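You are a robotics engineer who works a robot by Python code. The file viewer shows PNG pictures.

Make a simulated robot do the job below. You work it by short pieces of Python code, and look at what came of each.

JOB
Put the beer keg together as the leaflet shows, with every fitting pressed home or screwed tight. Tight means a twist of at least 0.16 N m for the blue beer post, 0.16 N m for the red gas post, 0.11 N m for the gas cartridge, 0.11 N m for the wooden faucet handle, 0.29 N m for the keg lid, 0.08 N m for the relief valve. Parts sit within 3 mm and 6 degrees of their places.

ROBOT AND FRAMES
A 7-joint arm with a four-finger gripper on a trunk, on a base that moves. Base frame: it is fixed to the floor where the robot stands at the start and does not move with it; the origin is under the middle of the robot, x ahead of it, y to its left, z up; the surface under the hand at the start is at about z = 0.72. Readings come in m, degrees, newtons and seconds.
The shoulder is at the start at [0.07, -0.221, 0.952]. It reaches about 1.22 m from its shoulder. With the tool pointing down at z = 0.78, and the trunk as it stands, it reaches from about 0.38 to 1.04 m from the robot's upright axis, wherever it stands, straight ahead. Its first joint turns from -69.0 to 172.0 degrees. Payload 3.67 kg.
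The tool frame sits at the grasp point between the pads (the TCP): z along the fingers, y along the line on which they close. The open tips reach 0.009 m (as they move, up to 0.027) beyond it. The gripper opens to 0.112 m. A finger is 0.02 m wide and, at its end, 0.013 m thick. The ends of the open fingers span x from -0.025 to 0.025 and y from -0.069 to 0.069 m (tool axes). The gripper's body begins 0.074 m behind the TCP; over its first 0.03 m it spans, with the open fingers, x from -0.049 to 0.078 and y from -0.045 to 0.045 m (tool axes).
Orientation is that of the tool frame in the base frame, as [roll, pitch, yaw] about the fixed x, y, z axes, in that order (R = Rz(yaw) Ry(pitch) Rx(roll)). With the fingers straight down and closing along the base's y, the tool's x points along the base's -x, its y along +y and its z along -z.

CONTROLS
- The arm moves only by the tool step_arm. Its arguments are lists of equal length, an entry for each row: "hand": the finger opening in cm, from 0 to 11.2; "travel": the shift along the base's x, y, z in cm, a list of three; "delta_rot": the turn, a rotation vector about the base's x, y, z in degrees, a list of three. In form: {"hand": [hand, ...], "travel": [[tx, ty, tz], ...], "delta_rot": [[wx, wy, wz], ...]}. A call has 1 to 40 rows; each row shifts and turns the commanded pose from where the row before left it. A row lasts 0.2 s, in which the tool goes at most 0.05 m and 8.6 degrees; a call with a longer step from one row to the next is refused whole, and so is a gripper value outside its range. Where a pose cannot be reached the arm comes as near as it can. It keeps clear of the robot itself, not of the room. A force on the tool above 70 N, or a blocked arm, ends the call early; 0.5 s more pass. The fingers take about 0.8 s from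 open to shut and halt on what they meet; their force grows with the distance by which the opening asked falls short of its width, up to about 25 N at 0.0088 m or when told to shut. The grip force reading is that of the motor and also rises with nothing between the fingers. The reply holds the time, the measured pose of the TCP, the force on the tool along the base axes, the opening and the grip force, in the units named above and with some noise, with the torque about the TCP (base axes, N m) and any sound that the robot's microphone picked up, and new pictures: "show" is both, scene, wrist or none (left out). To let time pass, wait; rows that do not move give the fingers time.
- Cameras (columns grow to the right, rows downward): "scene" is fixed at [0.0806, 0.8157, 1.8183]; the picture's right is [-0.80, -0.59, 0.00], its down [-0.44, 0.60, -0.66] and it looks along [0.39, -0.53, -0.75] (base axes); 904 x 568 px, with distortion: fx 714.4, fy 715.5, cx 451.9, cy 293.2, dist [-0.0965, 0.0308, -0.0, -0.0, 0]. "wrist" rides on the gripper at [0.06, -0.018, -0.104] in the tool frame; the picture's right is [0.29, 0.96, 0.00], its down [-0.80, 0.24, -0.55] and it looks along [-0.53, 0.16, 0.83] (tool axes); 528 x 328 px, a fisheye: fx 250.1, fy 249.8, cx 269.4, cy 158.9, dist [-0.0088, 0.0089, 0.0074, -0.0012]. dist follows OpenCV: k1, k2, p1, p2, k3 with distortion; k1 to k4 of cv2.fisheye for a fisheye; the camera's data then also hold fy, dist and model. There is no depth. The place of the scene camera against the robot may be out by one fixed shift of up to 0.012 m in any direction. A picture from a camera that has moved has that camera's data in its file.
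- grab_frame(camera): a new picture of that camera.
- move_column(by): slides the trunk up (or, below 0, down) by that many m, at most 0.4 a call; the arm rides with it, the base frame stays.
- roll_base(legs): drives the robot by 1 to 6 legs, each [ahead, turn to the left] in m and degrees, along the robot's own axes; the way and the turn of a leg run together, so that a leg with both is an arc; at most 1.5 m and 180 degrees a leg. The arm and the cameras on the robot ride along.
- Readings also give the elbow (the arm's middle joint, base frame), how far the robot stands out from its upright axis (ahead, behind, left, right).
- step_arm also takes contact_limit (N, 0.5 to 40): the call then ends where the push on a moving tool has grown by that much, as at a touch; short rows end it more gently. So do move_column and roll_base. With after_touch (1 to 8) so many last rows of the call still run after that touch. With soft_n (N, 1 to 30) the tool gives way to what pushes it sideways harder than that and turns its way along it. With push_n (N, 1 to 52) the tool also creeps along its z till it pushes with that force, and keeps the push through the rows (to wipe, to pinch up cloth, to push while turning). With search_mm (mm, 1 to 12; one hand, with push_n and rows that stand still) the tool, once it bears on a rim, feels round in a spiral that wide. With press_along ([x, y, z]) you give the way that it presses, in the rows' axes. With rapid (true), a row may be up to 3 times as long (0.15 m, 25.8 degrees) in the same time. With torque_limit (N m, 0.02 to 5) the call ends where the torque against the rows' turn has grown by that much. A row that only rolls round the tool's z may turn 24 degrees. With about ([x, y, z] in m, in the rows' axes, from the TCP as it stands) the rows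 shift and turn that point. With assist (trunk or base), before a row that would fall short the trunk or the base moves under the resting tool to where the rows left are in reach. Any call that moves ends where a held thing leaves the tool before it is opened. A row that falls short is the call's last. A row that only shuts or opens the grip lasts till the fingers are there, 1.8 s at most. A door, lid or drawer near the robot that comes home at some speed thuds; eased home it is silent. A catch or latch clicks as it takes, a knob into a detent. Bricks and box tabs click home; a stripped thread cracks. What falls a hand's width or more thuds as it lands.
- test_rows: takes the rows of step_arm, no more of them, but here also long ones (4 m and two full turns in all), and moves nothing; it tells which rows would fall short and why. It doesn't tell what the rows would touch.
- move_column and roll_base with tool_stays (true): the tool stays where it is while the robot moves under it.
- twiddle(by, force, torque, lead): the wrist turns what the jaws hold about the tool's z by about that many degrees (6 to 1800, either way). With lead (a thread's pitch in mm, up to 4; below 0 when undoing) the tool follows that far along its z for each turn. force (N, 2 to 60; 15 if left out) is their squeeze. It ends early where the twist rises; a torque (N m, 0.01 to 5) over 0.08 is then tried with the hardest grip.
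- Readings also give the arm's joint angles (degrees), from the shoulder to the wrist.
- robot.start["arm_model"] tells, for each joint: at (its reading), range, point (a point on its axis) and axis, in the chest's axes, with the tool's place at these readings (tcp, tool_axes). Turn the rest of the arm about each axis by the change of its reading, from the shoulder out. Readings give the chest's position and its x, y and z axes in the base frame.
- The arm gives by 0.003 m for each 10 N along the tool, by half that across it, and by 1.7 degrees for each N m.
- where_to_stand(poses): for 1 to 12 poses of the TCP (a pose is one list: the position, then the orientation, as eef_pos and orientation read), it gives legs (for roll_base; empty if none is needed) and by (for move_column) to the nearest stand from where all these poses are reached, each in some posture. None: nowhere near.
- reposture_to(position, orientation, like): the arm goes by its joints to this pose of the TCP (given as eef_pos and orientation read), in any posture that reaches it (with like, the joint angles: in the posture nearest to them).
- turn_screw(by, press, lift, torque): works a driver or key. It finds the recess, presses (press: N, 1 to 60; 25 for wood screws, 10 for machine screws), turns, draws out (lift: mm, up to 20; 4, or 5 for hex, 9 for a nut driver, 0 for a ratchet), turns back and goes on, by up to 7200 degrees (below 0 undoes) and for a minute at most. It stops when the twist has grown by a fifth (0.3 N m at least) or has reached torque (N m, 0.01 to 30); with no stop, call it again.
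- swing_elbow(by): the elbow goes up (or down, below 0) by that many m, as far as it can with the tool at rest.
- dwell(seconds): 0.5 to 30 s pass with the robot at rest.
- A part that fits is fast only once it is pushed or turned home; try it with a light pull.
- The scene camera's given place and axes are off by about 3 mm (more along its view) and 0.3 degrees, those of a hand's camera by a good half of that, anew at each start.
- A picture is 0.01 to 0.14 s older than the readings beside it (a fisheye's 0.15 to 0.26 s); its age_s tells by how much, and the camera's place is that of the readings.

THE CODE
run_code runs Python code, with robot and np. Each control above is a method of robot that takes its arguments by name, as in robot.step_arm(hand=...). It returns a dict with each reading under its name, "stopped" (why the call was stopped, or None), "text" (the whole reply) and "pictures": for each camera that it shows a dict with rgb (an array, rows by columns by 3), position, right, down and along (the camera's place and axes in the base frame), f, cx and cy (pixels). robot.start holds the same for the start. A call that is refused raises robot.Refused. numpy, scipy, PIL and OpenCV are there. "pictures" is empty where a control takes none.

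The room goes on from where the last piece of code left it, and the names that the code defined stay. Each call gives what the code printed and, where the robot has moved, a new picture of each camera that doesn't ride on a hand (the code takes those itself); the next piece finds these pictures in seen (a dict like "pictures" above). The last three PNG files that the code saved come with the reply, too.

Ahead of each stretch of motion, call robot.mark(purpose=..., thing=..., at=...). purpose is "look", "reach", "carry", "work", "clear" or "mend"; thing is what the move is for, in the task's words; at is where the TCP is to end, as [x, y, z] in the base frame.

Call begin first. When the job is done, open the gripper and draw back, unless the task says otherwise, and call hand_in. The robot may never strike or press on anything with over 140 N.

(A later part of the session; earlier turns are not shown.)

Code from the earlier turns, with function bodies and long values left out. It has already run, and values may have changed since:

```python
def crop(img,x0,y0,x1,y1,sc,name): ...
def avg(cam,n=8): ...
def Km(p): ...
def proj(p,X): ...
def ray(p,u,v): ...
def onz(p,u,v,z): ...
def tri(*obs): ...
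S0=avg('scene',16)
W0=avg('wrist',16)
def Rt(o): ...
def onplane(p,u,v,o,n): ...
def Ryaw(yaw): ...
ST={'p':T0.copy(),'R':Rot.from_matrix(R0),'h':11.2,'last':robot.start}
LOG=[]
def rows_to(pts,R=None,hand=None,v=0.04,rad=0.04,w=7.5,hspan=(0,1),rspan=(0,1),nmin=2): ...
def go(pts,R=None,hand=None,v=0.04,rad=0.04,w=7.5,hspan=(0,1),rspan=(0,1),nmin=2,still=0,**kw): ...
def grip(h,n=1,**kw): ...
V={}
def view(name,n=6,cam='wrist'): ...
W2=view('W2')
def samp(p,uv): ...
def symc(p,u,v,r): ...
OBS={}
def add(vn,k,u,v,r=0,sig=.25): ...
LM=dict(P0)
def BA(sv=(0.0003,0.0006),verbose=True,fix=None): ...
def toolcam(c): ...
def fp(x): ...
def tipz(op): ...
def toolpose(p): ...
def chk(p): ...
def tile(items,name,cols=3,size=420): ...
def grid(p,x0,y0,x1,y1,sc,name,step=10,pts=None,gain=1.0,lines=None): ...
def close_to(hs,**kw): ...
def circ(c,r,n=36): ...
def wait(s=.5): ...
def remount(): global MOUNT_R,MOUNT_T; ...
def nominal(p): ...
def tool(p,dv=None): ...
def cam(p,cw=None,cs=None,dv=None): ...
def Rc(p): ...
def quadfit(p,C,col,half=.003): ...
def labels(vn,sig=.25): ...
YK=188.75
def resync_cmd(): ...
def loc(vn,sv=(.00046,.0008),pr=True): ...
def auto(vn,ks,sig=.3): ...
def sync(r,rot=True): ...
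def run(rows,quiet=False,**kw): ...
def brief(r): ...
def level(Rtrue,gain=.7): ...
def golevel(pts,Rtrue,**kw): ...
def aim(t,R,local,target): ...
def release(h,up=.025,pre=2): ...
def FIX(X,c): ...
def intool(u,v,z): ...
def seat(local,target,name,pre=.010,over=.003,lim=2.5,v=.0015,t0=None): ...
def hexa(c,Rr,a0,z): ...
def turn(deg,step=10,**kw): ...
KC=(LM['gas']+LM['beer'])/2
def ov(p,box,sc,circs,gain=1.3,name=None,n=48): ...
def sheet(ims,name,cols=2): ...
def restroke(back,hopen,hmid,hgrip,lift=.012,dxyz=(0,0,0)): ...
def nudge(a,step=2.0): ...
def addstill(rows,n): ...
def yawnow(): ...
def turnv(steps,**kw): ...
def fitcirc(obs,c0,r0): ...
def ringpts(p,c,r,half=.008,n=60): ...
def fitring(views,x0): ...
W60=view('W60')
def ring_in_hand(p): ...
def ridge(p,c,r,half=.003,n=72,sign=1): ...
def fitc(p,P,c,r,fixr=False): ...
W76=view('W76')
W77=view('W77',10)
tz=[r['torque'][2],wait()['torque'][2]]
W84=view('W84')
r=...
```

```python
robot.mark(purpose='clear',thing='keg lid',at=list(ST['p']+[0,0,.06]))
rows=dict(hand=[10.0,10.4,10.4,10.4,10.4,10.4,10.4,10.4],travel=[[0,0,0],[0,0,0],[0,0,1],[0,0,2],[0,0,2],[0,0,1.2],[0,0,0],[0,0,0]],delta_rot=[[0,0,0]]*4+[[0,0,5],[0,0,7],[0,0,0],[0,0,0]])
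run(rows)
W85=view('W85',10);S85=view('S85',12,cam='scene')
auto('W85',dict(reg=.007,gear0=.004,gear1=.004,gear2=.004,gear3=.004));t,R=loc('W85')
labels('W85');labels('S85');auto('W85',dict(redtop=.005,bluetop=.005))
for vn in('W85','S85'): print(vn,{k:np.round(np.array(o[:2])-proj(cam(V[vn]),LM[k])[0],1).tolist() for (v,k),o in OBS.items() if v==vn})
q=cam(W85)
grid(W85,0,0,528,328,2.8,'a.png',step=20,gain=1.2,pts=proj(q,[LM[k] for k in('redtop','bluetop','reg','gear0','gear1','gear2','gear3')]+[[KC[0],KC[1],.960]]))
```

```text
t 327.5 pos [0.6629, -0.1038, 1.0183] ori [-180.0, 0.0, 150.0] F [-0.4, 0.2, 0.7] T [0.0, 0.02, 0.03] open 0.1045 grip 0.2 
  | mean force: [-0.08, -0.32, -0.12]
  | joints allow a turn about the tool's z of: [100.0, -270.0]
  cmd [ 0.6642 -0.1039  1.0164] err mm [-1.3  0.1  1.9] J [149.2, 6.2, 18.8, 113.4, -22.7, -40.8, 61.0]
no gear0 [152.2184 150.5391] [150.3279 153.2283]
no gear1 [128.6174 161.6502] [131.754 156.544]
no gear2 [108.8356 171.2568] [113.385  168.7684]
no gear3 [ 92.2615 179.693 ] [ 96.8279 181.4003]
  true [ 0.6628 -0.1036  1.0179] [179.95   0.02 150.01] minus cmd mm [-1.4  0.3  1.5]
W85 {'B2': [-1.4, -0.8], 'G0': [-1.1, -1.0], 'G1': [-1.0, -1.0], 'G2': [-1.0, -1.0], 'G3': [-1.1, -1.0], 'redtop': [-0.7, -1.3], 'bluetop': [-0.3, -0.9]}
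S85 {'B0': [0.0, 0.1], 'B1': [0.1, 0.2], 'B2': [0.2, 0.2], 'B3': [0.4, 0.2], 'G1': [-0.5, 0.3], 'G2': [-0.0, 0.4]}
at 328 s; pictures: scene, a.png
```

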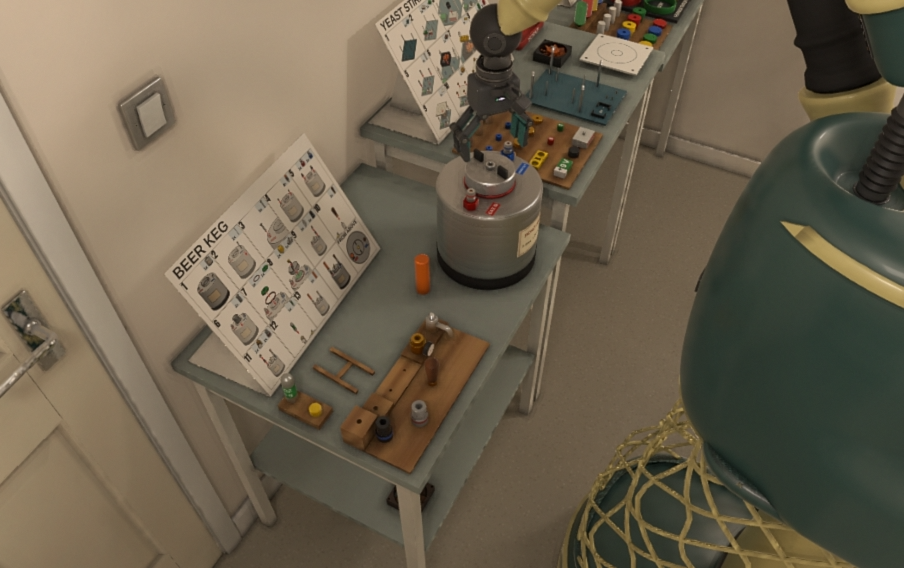

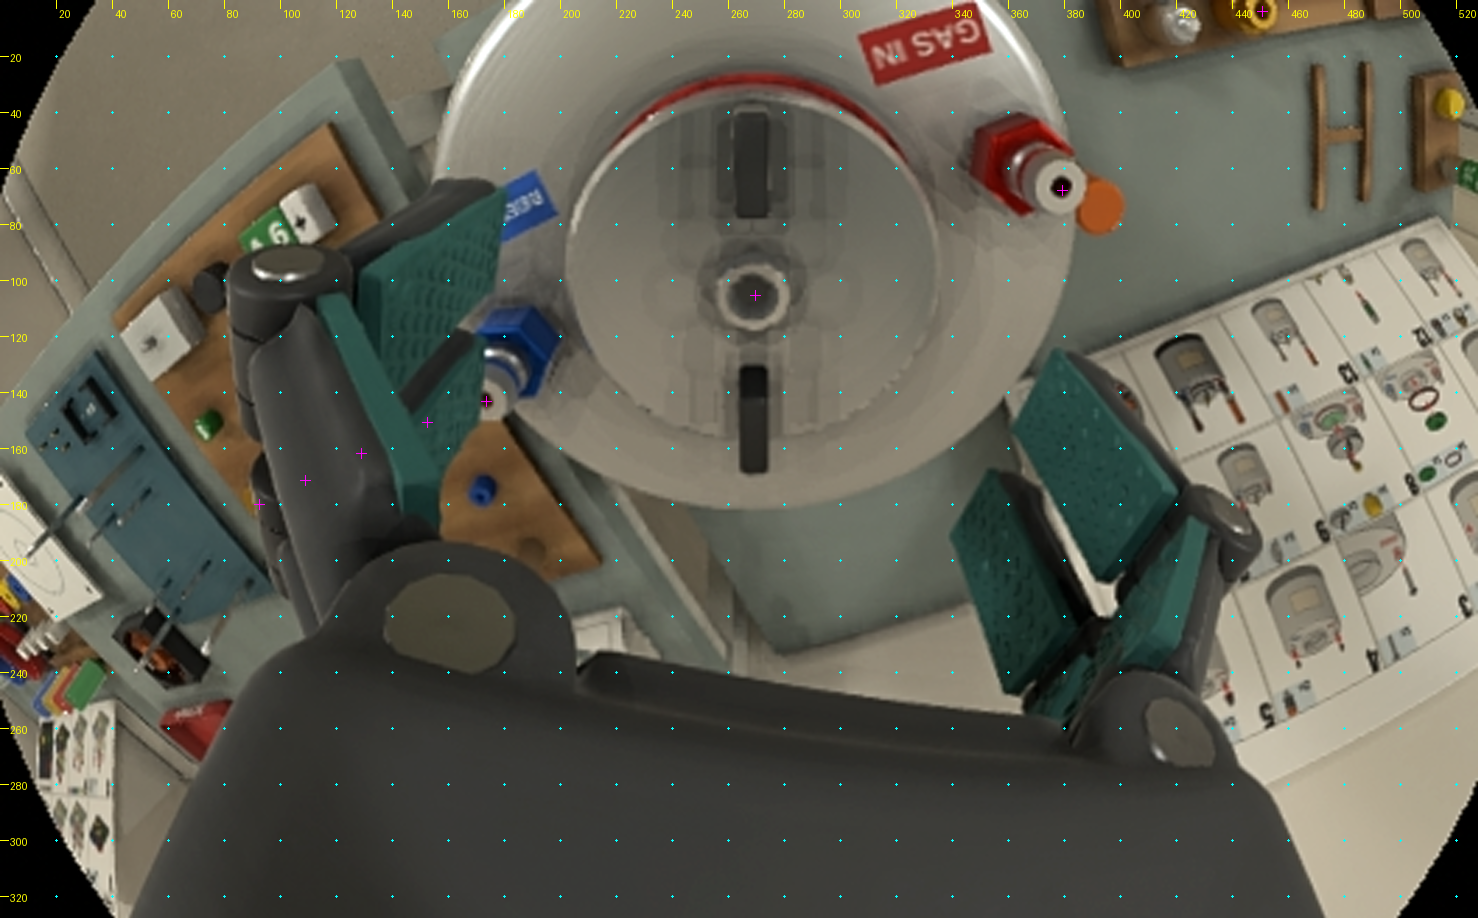

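```python
for k in [k for k in OBS if k[0]=='W85' and k[1][:3] in('gea','reg')]: del OBS[k]
t,R=loc('W85');c=symc(W85,268.8,105.5,9);d_=ray(cam(W85),*c);o=cam(W85)['position'];s_=np.dot((KC-o)[:2],d_[:2])/np.dot(d_[:2],d_[:2]);print('boss',c,o+d_*s_)
tile([(W76,283,62,24,1.8,None),(W77,296,92,40,1.8,None),(W76,258,142,24,1.8,None),(W77,255,207,34,1.8,None),(W85,268,60,26,1.8,None),(W85,269,150,26,1.8,None)],'a.png',3,size=480)
tile([(W77,475,233,20,1.3,None),(S0,315,409,12,1.2,None),(W60,397,126,20,1.3,None),(W0,421,122,10,1.2,None),(W2,265,114,12,1.2,None),(W85,517,37,10,1.3,None)],'b.png',3,size=480)
```

```text
loc W85 7 dv [0.87 0.55 0.14] rms px 0.22
  true [ 0.6636 -0.103   1.0181] [179.93   0.02 149.99] minus cmd mm [-0.5  0.8  1.7]
boss [268.3829 105.3379] [ 0.6631 -0.1043  0.9621]
at 328 s; pictures: a.png, b.png
```

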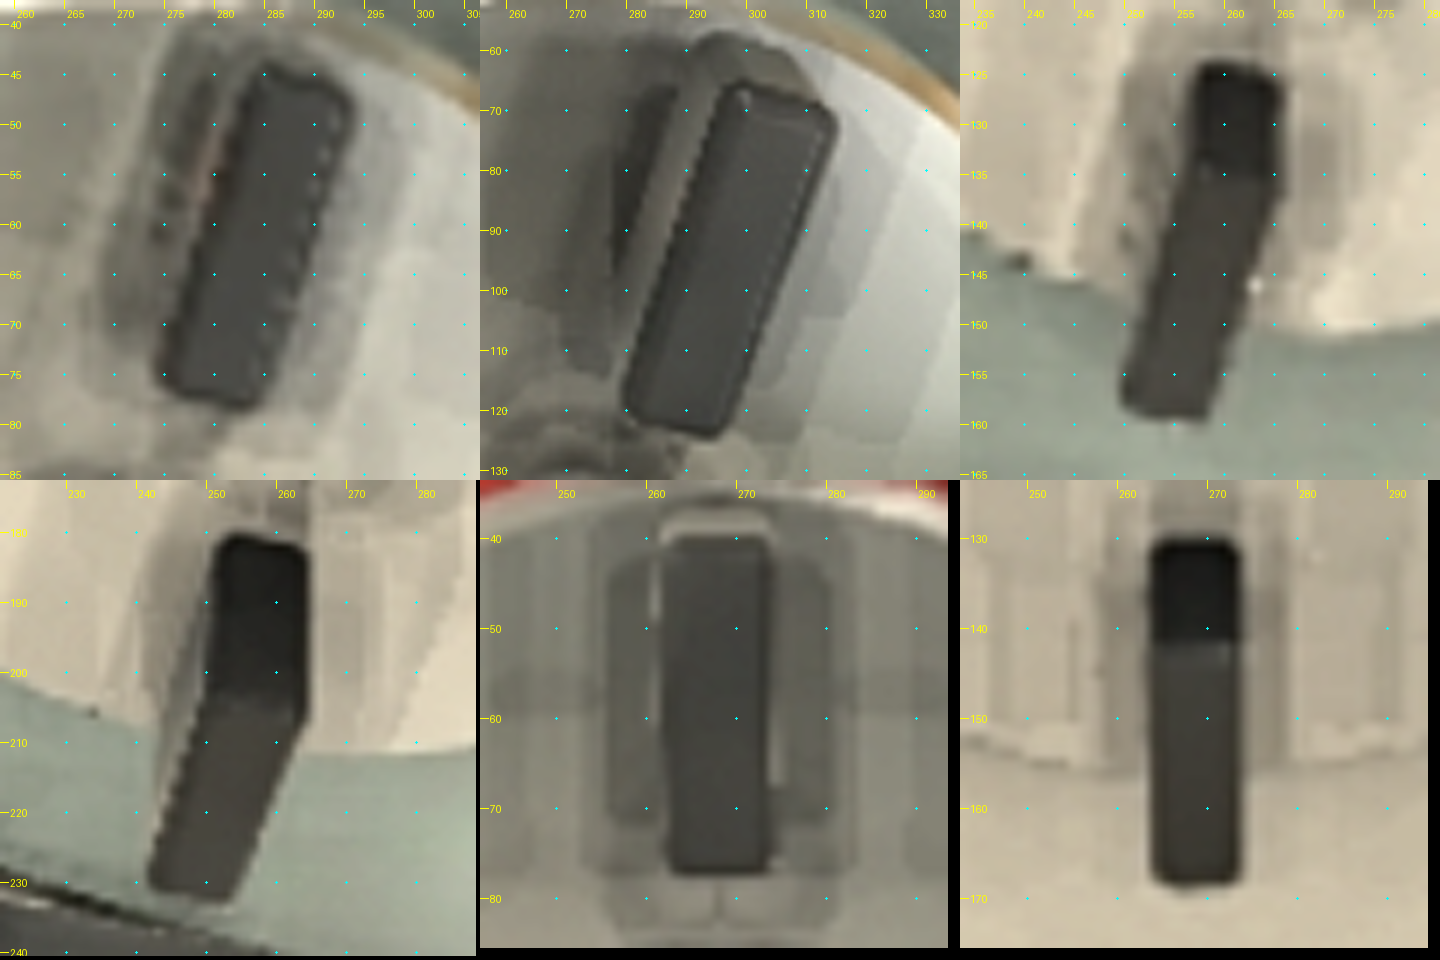

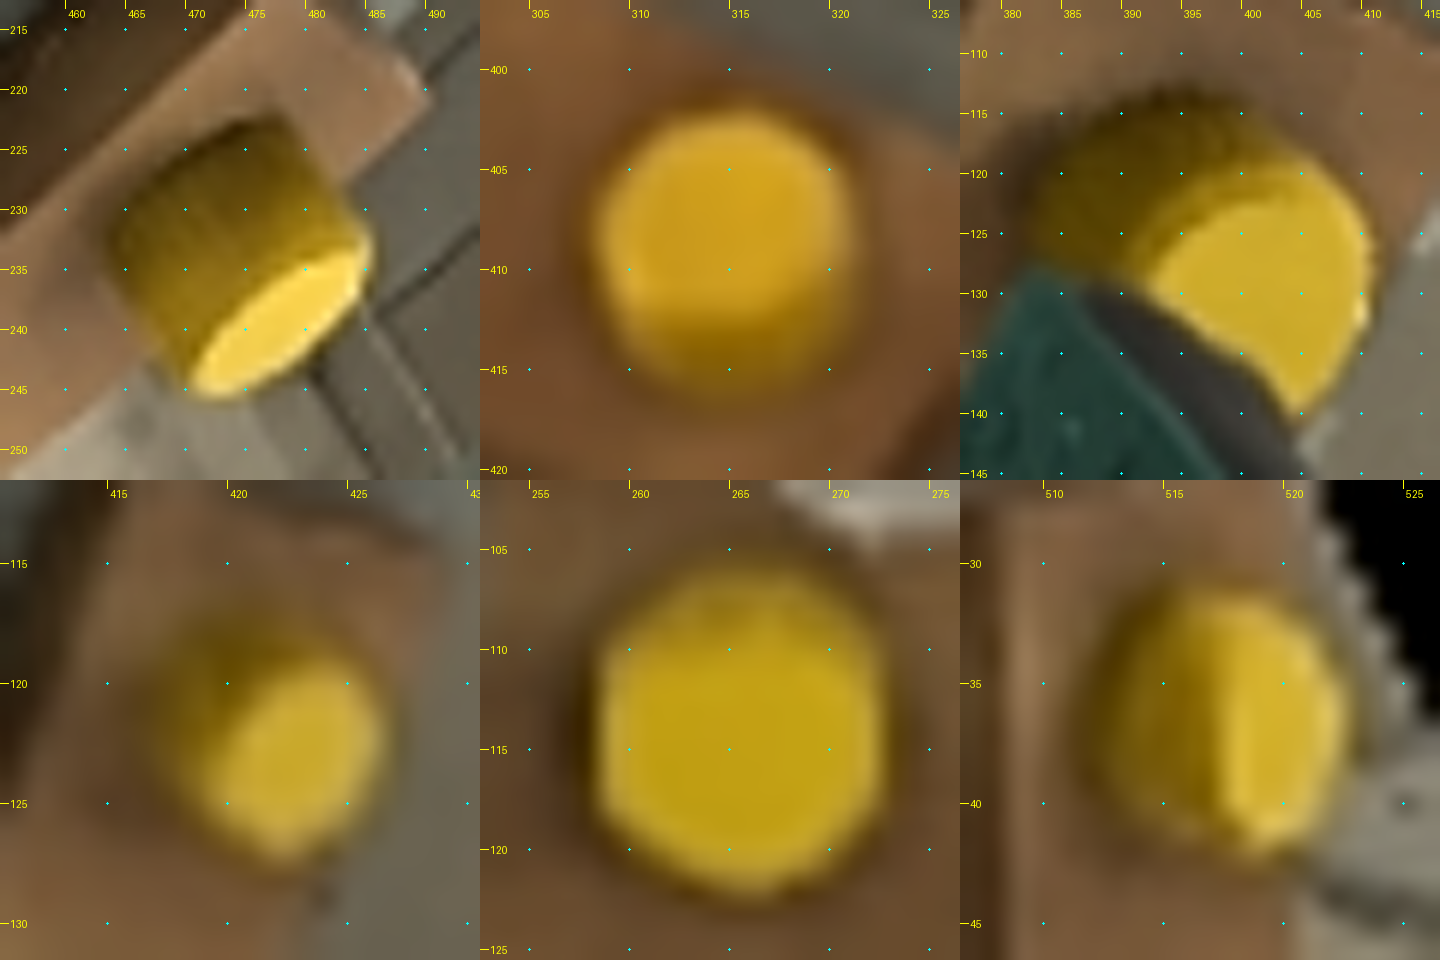

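```python
# wing top from symmetry about the boss: inner ends (near, far) and outer ends
for p,a,b,bz in [(W77,(287.6,123.0),(256.8,204.3),(270.26,153.7)),(W77,(305.6,67.5),(247.6,232.2),(270.26,153.7)),(W76,(279,78),(260.3,135.2),None),(W76,(289,45),(254,159.5),None),(W85,(268,77.5),(268.7,141.7),(268.4,105.3)),(W85,(268,39.7),(268.7,168.7),(268.4,105.3))]:
    q=cam(p);zb=.755 if p is not W85 else .9621
    B=LM['lidhole'] if bz is None else onz(q,*bz,zb)
    zs=np.linspace(zb-.005,zb+.025,301);e=[np.linalg.norm(((onz(q,*a,z)+onz(q,*b,z))/2-B)[:2]) for z in zs];z=zs[np.argmin(e)]
    print('wing top above boss mm',round((z-zb)*1e3,1),'half length',round(np.linalg.norm(onz(q,*a,z)-onz(q,*b,z))*500,1))
X,r_=tri((cam(W77),478,239.3),(cam(S0),314.8,407.3),(cam(W2),265.5,115.8),(cam(W0),422.8,123.2));print(X,r_);RV=X;LM['relief']=X
cs=[(RV,RV[2],.0105),(RV,RV[2]-.016,.0105)]
sheet([ov(W77,(455,213,495,253),15,cs,n=24),ov(W60,(377,106,417,146),15,cs,n=24)],'a.png')
```

```text
wing top above boss mm 11.7 half length 22.6
wing top above boss mm 11.4 half length 45.4
wing top above boss mm 11.1 half length 22.7
wing top above boss mm 9.8 half length 45.9
wing top above boss mm 10.6 half length 22.6
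wing top above boss mm 9.9 half length 46.0
[0.6738 0.411  0.7481] [array([-0.2, -0.9]), array([-0.2, -0.4]), array([ 0.1, -0.1]), array([0.3, 0.1])]
at 328 s; pictures: a.png
```

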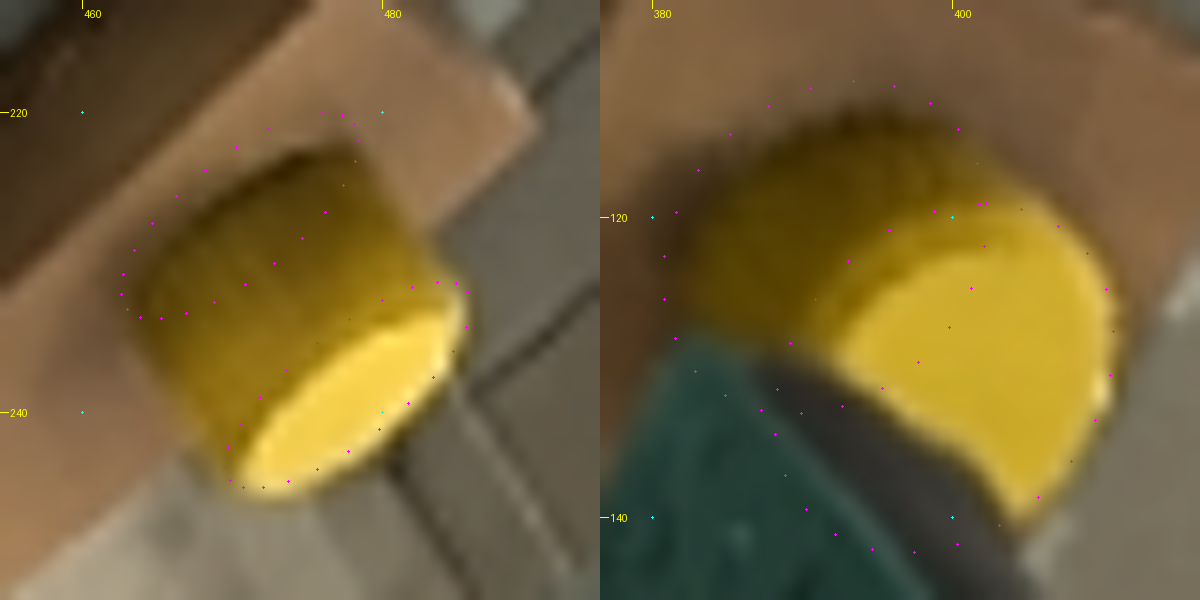

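```python
LM['boss']=np.array([KC[0],KC[1],.9621]);RV=np.array([0.6738,0.411,0.7483]);LM['relief']=RV
robot.mark(purpose='reach',thing='relief valve',at=list(RV+[0,0,.022]))
tg=RV+[0.0005,0,.09]
rows=rows_to([ST['p']+[0,0.03,.008],[0.665,0.30,1.0],tg+[0,0,.06],tg],R=Ryaw(YK),hand=3.0,v=.045,rad=[.015,.08,.05],w=8,hspan=(.1,.7))
print(robot.test_rows(**rows)['text'])
run(addstill(rows,2))
W86=view('W86');auto('W86',dict(black=.008));t,R=loc('W86');print(ST['last']['elbow'])
cs=[(RV,RV[2],.0093),(RV,RV[2]-.014,.0103)]
ov(W86,(210,50,340,220),6,cs,name='a.png',n=24)
```

```text
every row is in reach
t 331.4 pos [0.6718, 0.4109, 0.8402] ori [179.8, 0.1, -171.1] F [-0.9, -0.5, -0.8] T [-0.01, 0.01, 0.01] open 0.0299 grip 0.0 
  | mean force: [-0.14, -0.03, -0.53]
  | joints allow a turn about the tool's z of: [110.0, -240.0]
  cmd [0.6743 0.411  0.8383] err mm [-2.5 -0.1  1.9] J [105.3, -21.1, 57.4, 66.4, -58.5, -63.0, 66.6]
  true [0.6716 0.4113 0.8399] [ 179.78    0.1  -171.06] minus cmd mm [-2.7  0.3  1.6]
[0.533, -0.0068, 1.2623]
at 331 s; pictures: scene, a.png
```

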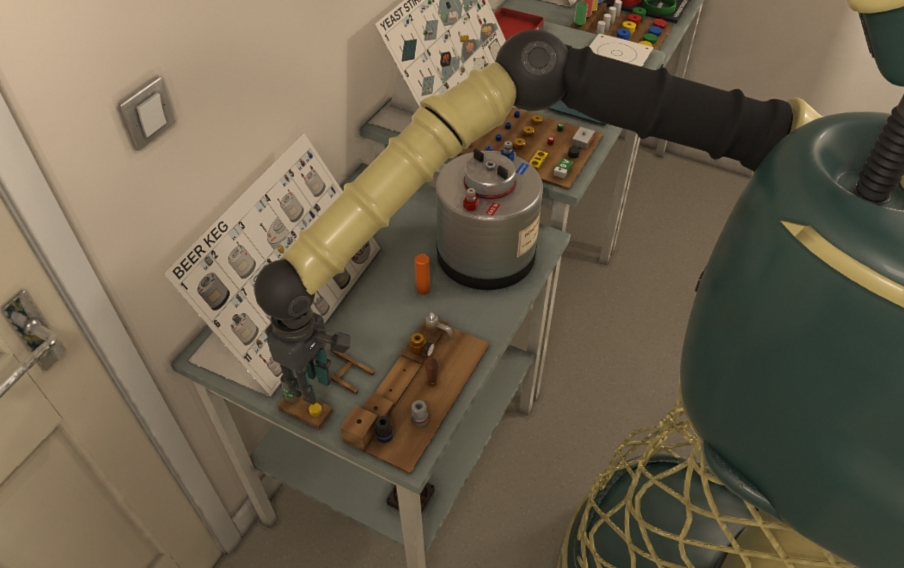

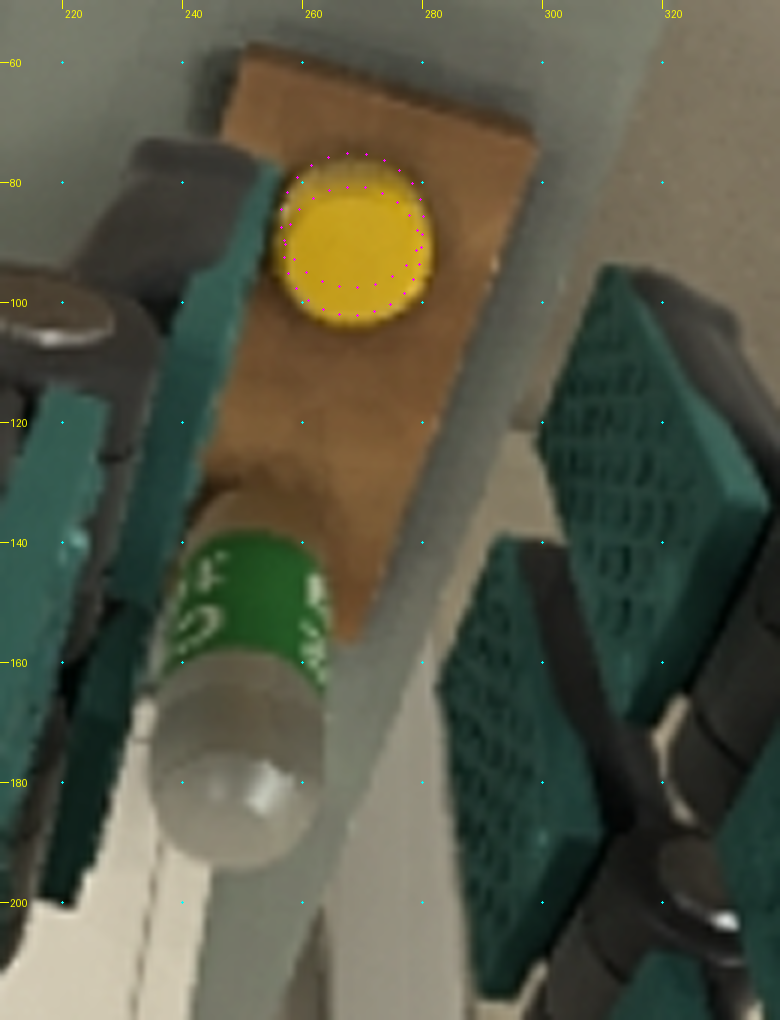

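```python
p=view('W87')
from PIL import Image
Image.fromarray(np.clip(p['rgb'],0,255).astype(np.uint8)).resize((1584,984),Image.BICUBIC).save('a.png')
s=view('S87',cam='scene')
Image.fromarray(np.clip(s['rgb'],0,255).astype(np.uint8)).resize((1808,1136),Image.BICUBIC).save('b.png')
```

```text
at 331 s; pictures: a.png, b.png
```

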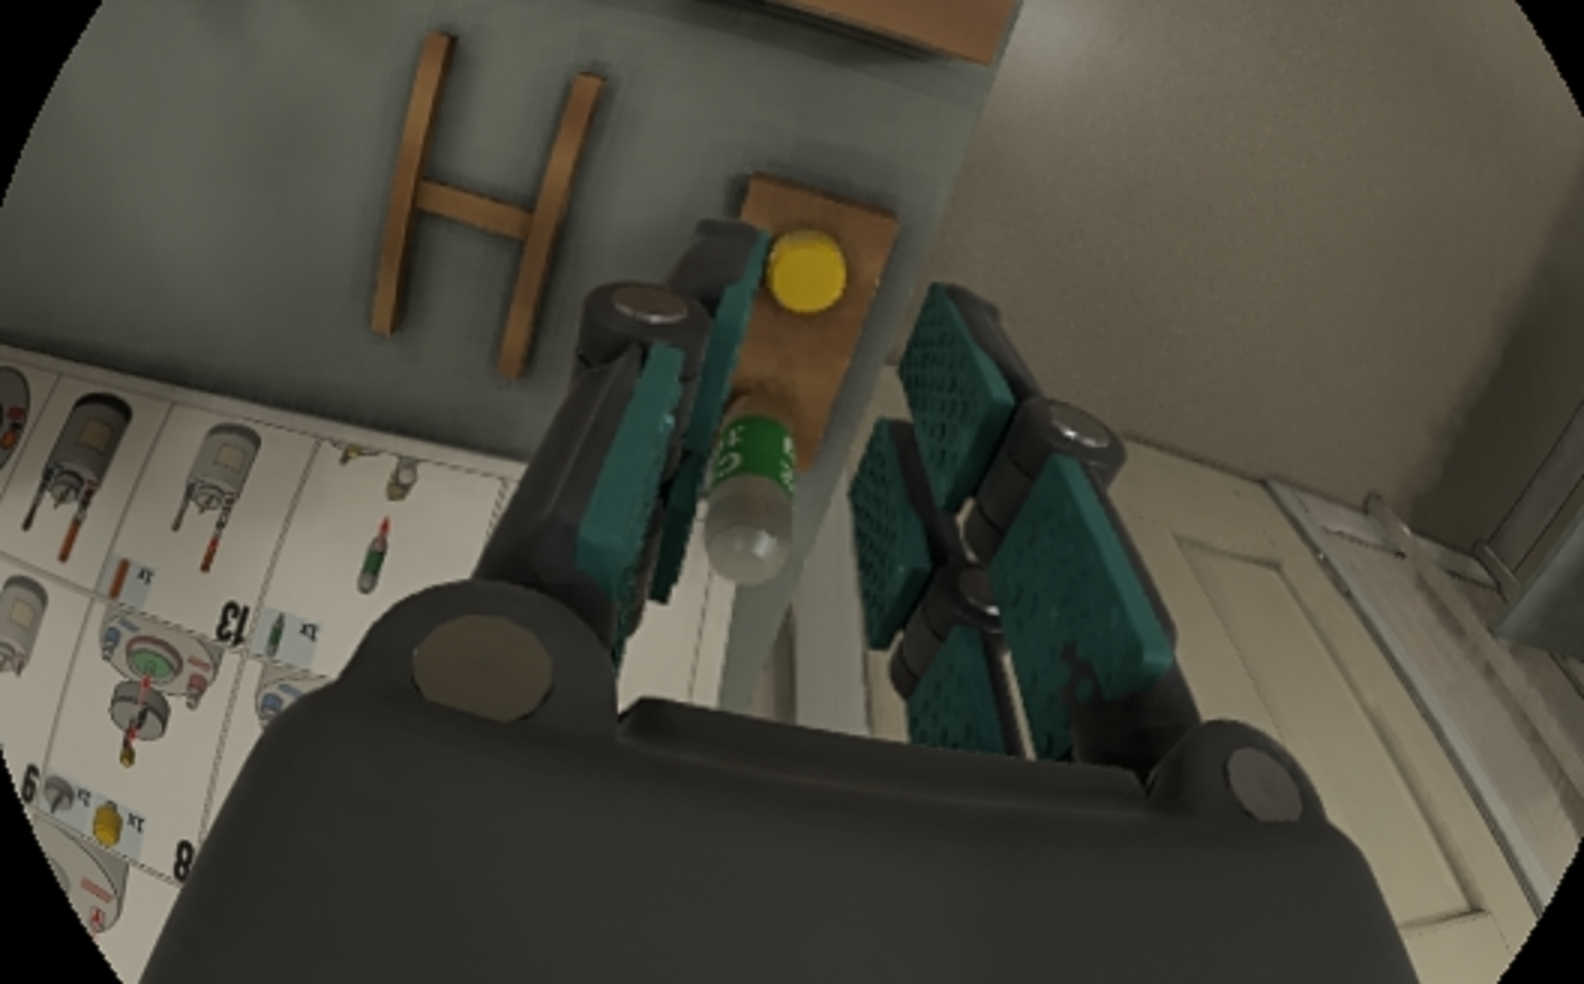

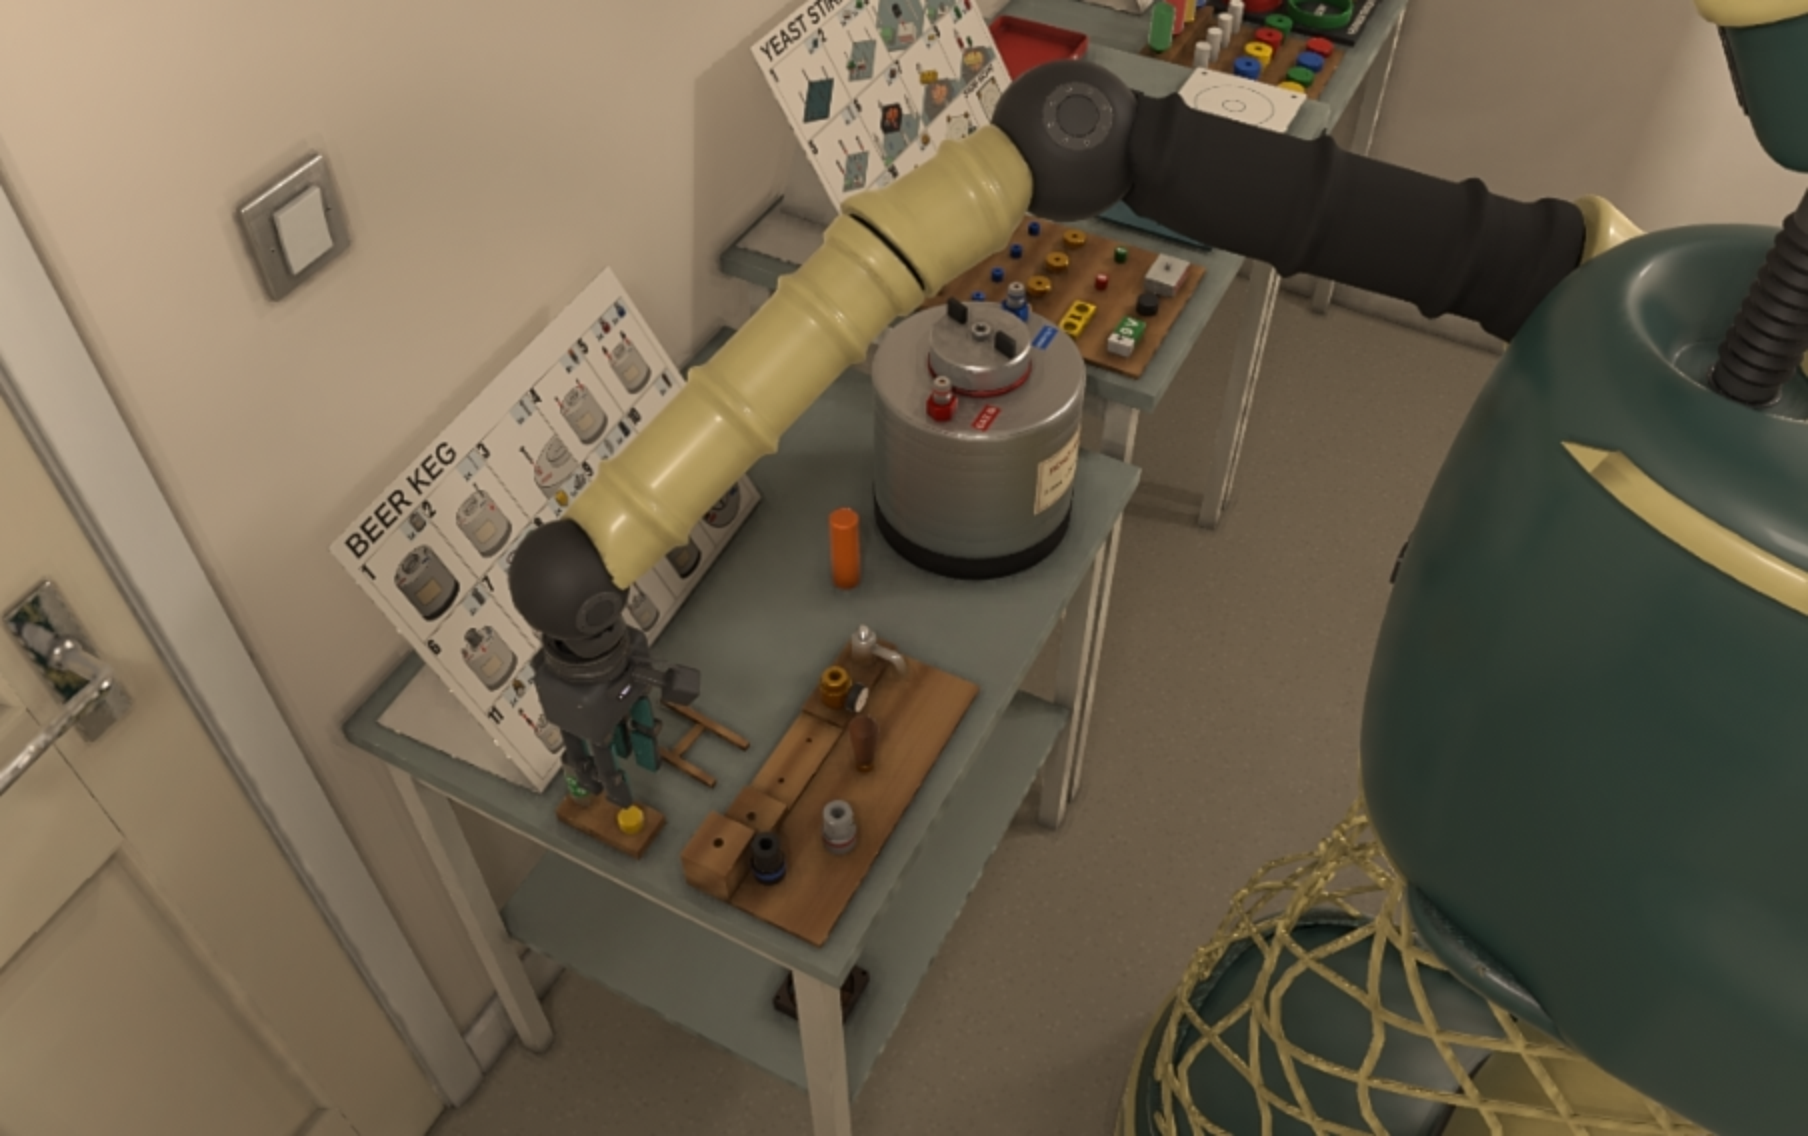

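```python
V['W87']['dv']=V['W86']['dv'].copy()
p=V['W87']
print(tool(p)[0], t, nominal(p)[0], nominal(V['W86'])[0])
ims=[ov(p,(245,65,295,115),10,[(RV,0.7483,.0093),(RV,0.7471,.0105),(RV,0.7343,.0105)]),
ov(p,(220,120,290,200),6,[((0.724,0.419),0.794,.009),((0.724,0.419),0.735,.009)])]
sheet(ims,'a.png')
```

```text
Traceback (most recent call last):
  File "code103", line 1, in <module>
    V['W87']['dv']=V['W86']['dv'].copy()
                   ~~~~~~~~^^^^^^
KeyError: 'dv'
at 331 s; pictures: none, as the robot has not moved
```

```python
p=V['W87']
print(tool(p)[0], t, nominal(p)[0], nominal(V['W86'])[0], p['eef'])
ims=[ov(p,(245,65,295,115),10,[(RV,0.7483,.0093),(RV,0.7471,.0105),(RV,0.7343,.0105)]),
ov(p,(220,120,290,200),6,[((0.724,0.419),0.794,.009),((0.724,0.419),0.735,.009)])]
sheet(ims,'a.png')
```

```text
[0.6716 0.4113 0.8399] [0.6716 0.4113 0.8399] [0.6716 0.4113 0.8399] [0.6716 0.4113 0.8399] [0.6718 0.4109 0.8402]
at 331 s; pictures: a.png
```

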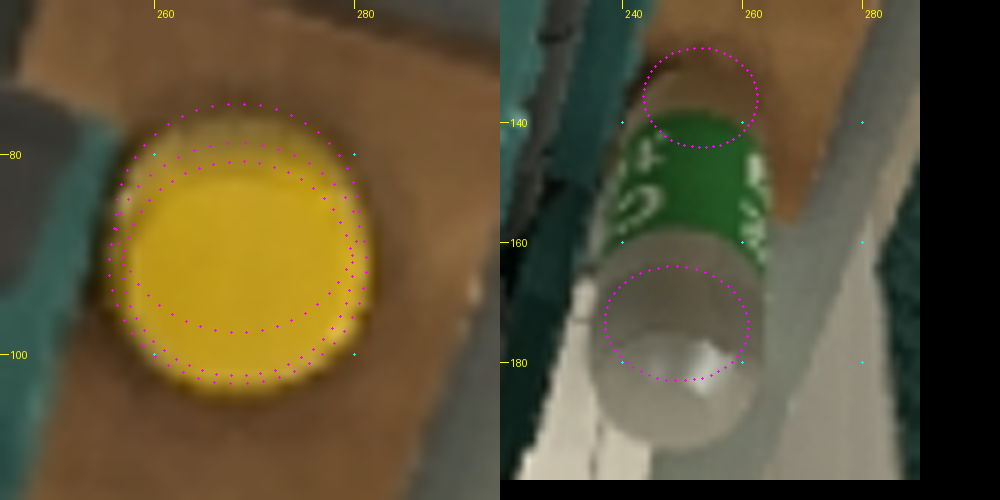

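```python
p=V['W87']
RVn=onz(cam(p),268.8,92.7,0.7483);print(RVn)
robot.mark(purpose='reach',thing='relief valve',at=[float(RVn[0]),float(RVn[1]),0.769])
d=aim(t,R,[0,0,.0205],RVn);print(d)
p0=ST['p'].copy()
r=go([p0+[d[0],d[1],-.03],p0+d],v=.02,rad=.015,still=2)
p=view('W88');t,R=loc('W88')
ims=[ov(p,(220,85,320,175),6,[(RVn,0.7483,.0093),(RVn,0.7471,.0105),(RVn,0.7343,.0105)])]
sheet(ims,'a.png',1)
print(R.T@(RVn-t)*1e3)
```

```text
[0.6745 0.4118 0.7483]
[ 0.0029  0.0003 -0.0711]
t 333.1 pos [0.6758, 0.4116, 0.7688] ori [179.8, 0.1, -171.1] F [-0.4, 0.8, 0.9] T [-0.03, 0.02, 0.01] open 0.0299 grip 0.0 
  | mean force: [-0.25, 0.26, 0.17]
  | joints allow a turn about the tool's z of: [100.0, -240.0]
  cmd [0.6772 0.4113 0.7672] err mm [-1.4  0.3  1.6] J [97.9, -21.6, 56.8, 63.2, -64.8, -62.1, 67.3]
  true [0.6752 0.4118 0.7685] [ 179.75    0.09 -171.08] minus cmd mm [-2.   0.4  1.3]
[ 0.7161  0.0116 20.2179]
at 333 s; pictures: scene, a.png
```

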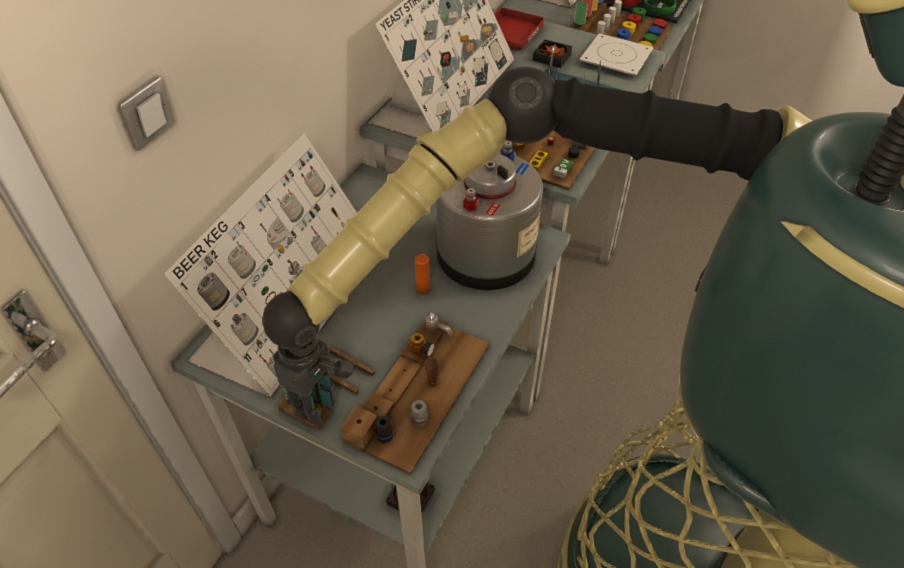

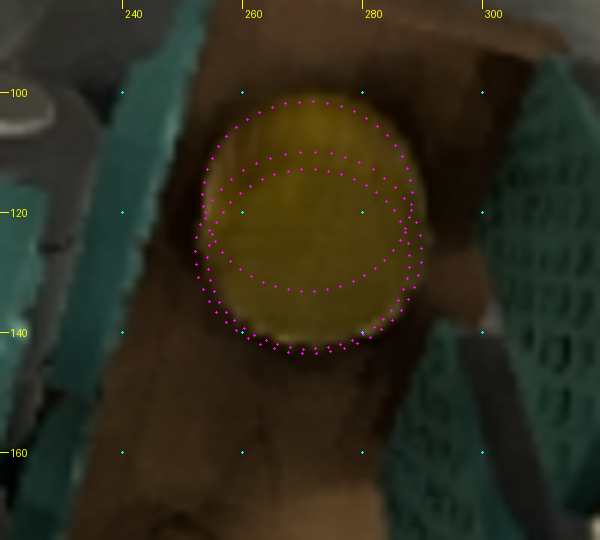

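```python
r=run(dict(hand=[2.3,1.2,1.2],travel=[[-.09,.02,0],[0,0,0],[0,0,0]],delta_rot=[[0,0,0]]*3))
p=view('W89');t,R=loc('W89')
ims=[ov(p,(220,85,320,175),6,[(RVn,0.7483,.0093),(RVn,0.7471,.0105),(RVn,0.7343,.0105)],gain=2)]
sheet(ims,'a.png',1)
```

```text
t 334.7 pos [0.6759, 0.4127, 0.7681] ori [179.8, 0.1, -171.1] F [0.4, -0.4, 0.2] T [0.01, -0.01, 0.01] open 0.019 grip 15.2 
  | mean force: [-0.1, 0.03, -0.12]
  | joints allow a turn about the tool's z of: [100.0, -240.0]
  cmd [0.6763 0.4115 0.7672] err mm [-0.4  1.2  0.9] J [97.9, -21.6, 56.7, 63.2, -64.7, -62.0, 67.4]
  true [0.675  0.4124 0.768 ] [ 179.75    0.08 -171.08] minus cmd mm [-1.3  0.8  0.7]
at 335 s; pictures: scene, a.png
```

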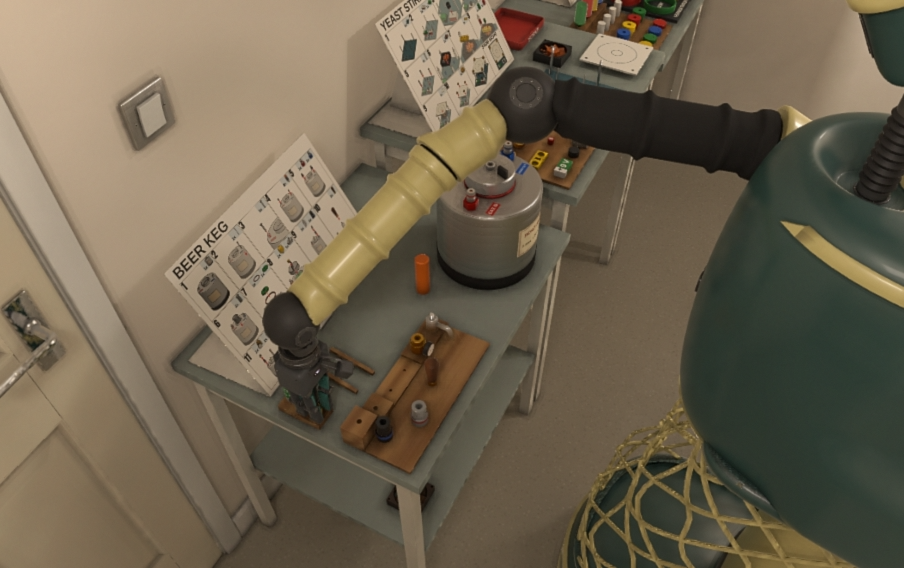

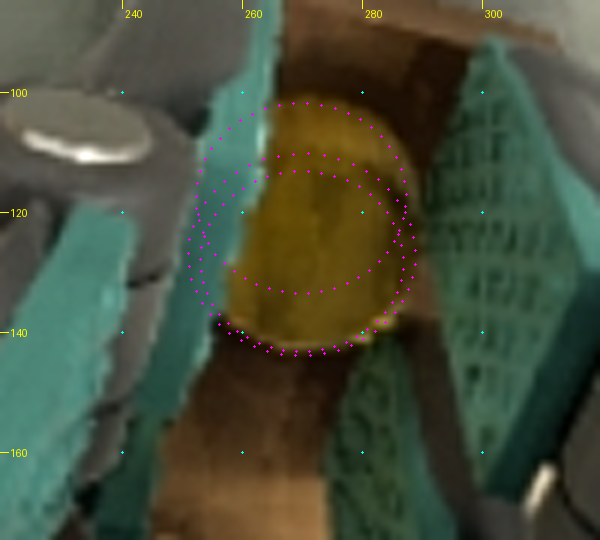

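```python
B=LM['boss']
robot.mark(purpose='carry',thing='relief valve',at=[float(B[0]),float(B[1]),1.0])
p0=ST['p'].copy()
tgt=np.array([B[0],B[1],1.028])
rows=rows_to([p0+[0,0,.07],[0.665,0.28,1.0],[B[0],0.02,1.045],tgt],R=[0,0,361-yawnow()],v=.042,rad=[.035,.12,.06],w=8.2,rspan=(.1,.97))
print(len(rows['hand']))
print(robot.test_rows(**rows)['text'][:400])
r=run(addstill(rows,2))
p=view('W90');print(labels('W90'));auto('W90',{'redtop':.007,'bluetop':.007});t,R=loc('W90')
s=view('S90',cam='scene')
q=cam(s);uv=proj(q,B)[0];print(uv)
grid(s,int(uv[0])-45,int(uv[1])-60,int(uv[0])+45,int(uv[1])+30,10,'b.png',gain=1.3)
ov(p,(150,20,400,240),4,[(B,B[2],.008),(B,B[2],.0055)],name='a.png')
```

```text
27
every row is in reach
t 340.6 pos [0.6609, -0.1044, 1.0281] ori [179.9, -0.1, 1.5] F [-0.3, -0.3, -0.8] T [-0.02, 0.02, -0.02] open 0.0188 grip 14.0 
  | mean force: [-0.07, -0.08, -0.22]
  | joints allow a turn about the tool's z of: [350.0, -60.0]
  cmd [ 0.6631 -0.1042  1.028 ] err mm [-2.2 -0.2  0.1] J [109.2, 41.6, 77.8, 113.5, -76.7, -85.3, -111.8]
2
loc W90 4 dv [-0.42 -0.44  0.32] rms px 0.2
  true [ 0.6616 -0.105   1.0279] [179.86  -0.05   1.51] minus cmd mm [-1.5 -0.8 -0.1]
[489.9169 163.7085]
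at 341 s; pictures: scene, b.png, a.png
```

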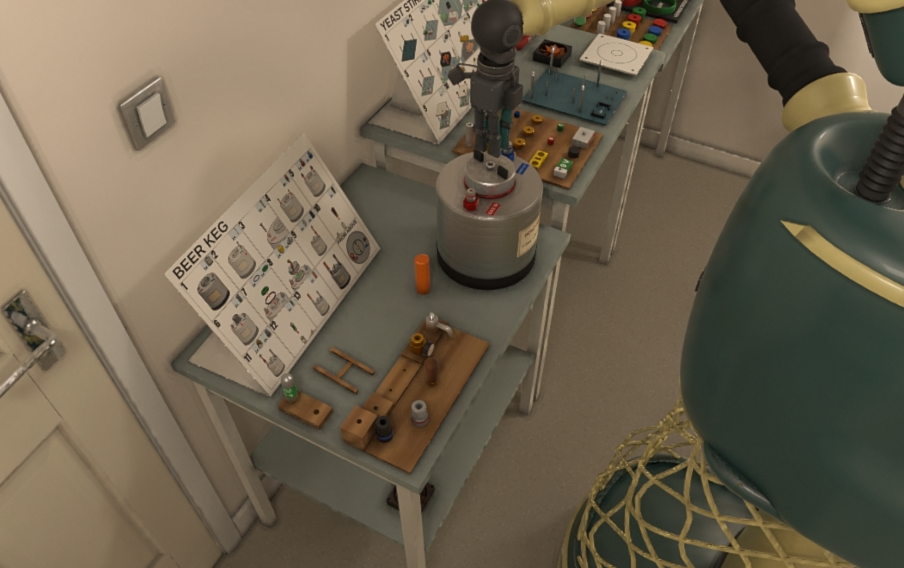

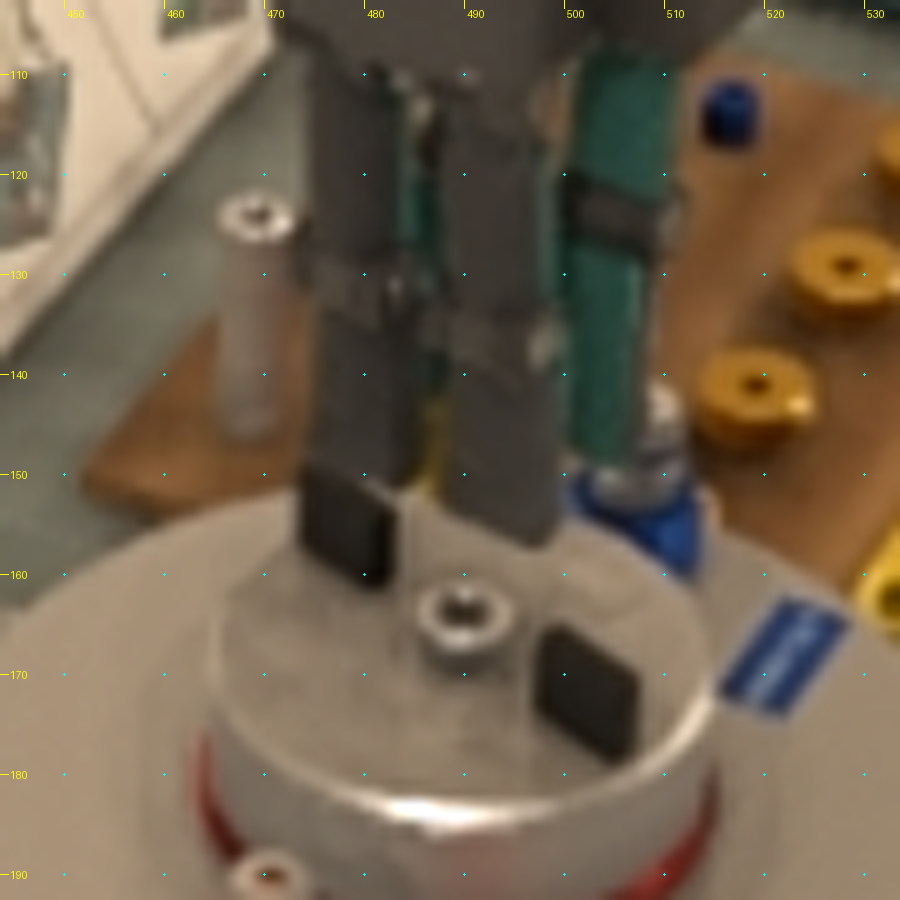

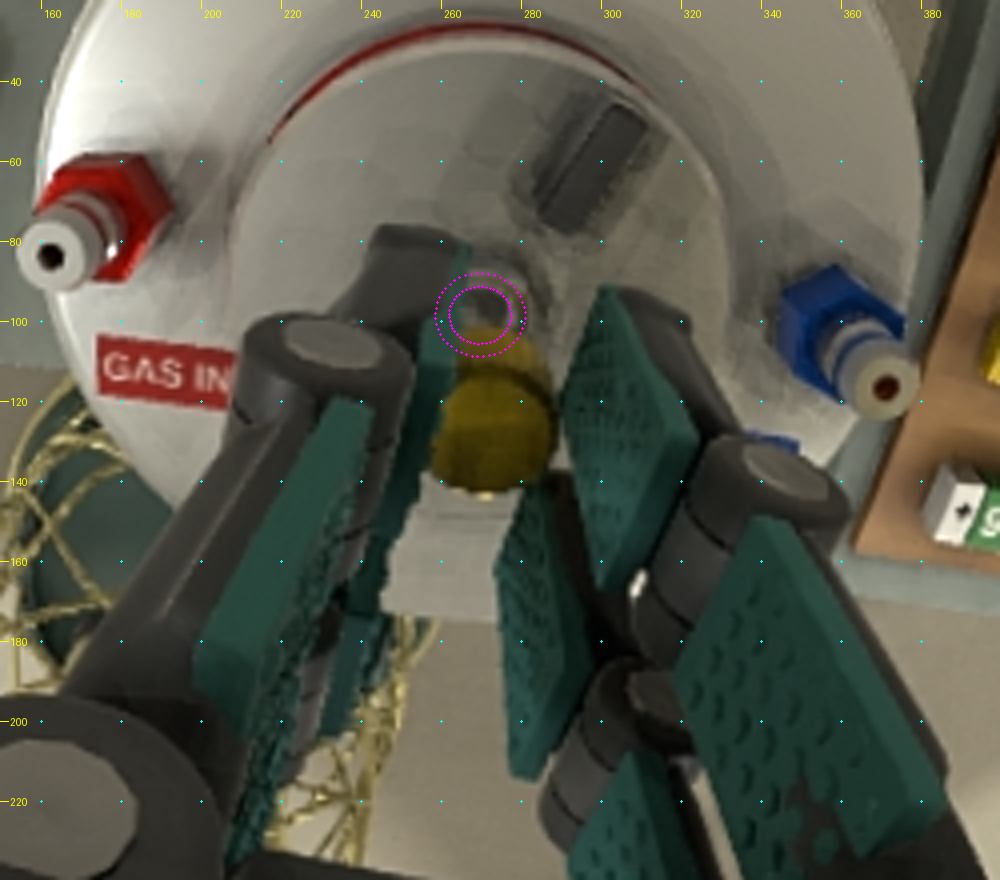

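```python
p=V['W90'];q=cam(p)
def tc(t,R,loc_,r,n=48):
    return np.array([t+R@x for x in circ(loc_,r,n)])
L=[proj(q,tc(t,R,[0,0,z],r)) for z,r in[(.0205,.0093),(.0217,.0105),(.0345,.0105)]]+[proj(q,circ(B,.008,48)),proj(q,circ(B,.0055,48))]
i1=grid(p,245,78,300,150,11,None,gain=1.8,lines=L)
i0=grid(p,245,78,300,150,11,None,gain=1.8)
i2=grid(p,270,30,325,90,11,None,gain=1.8)
sheet([i0,i1,i2],'a.png',3)
```

```text
at 341 s; pictures: a.png
```

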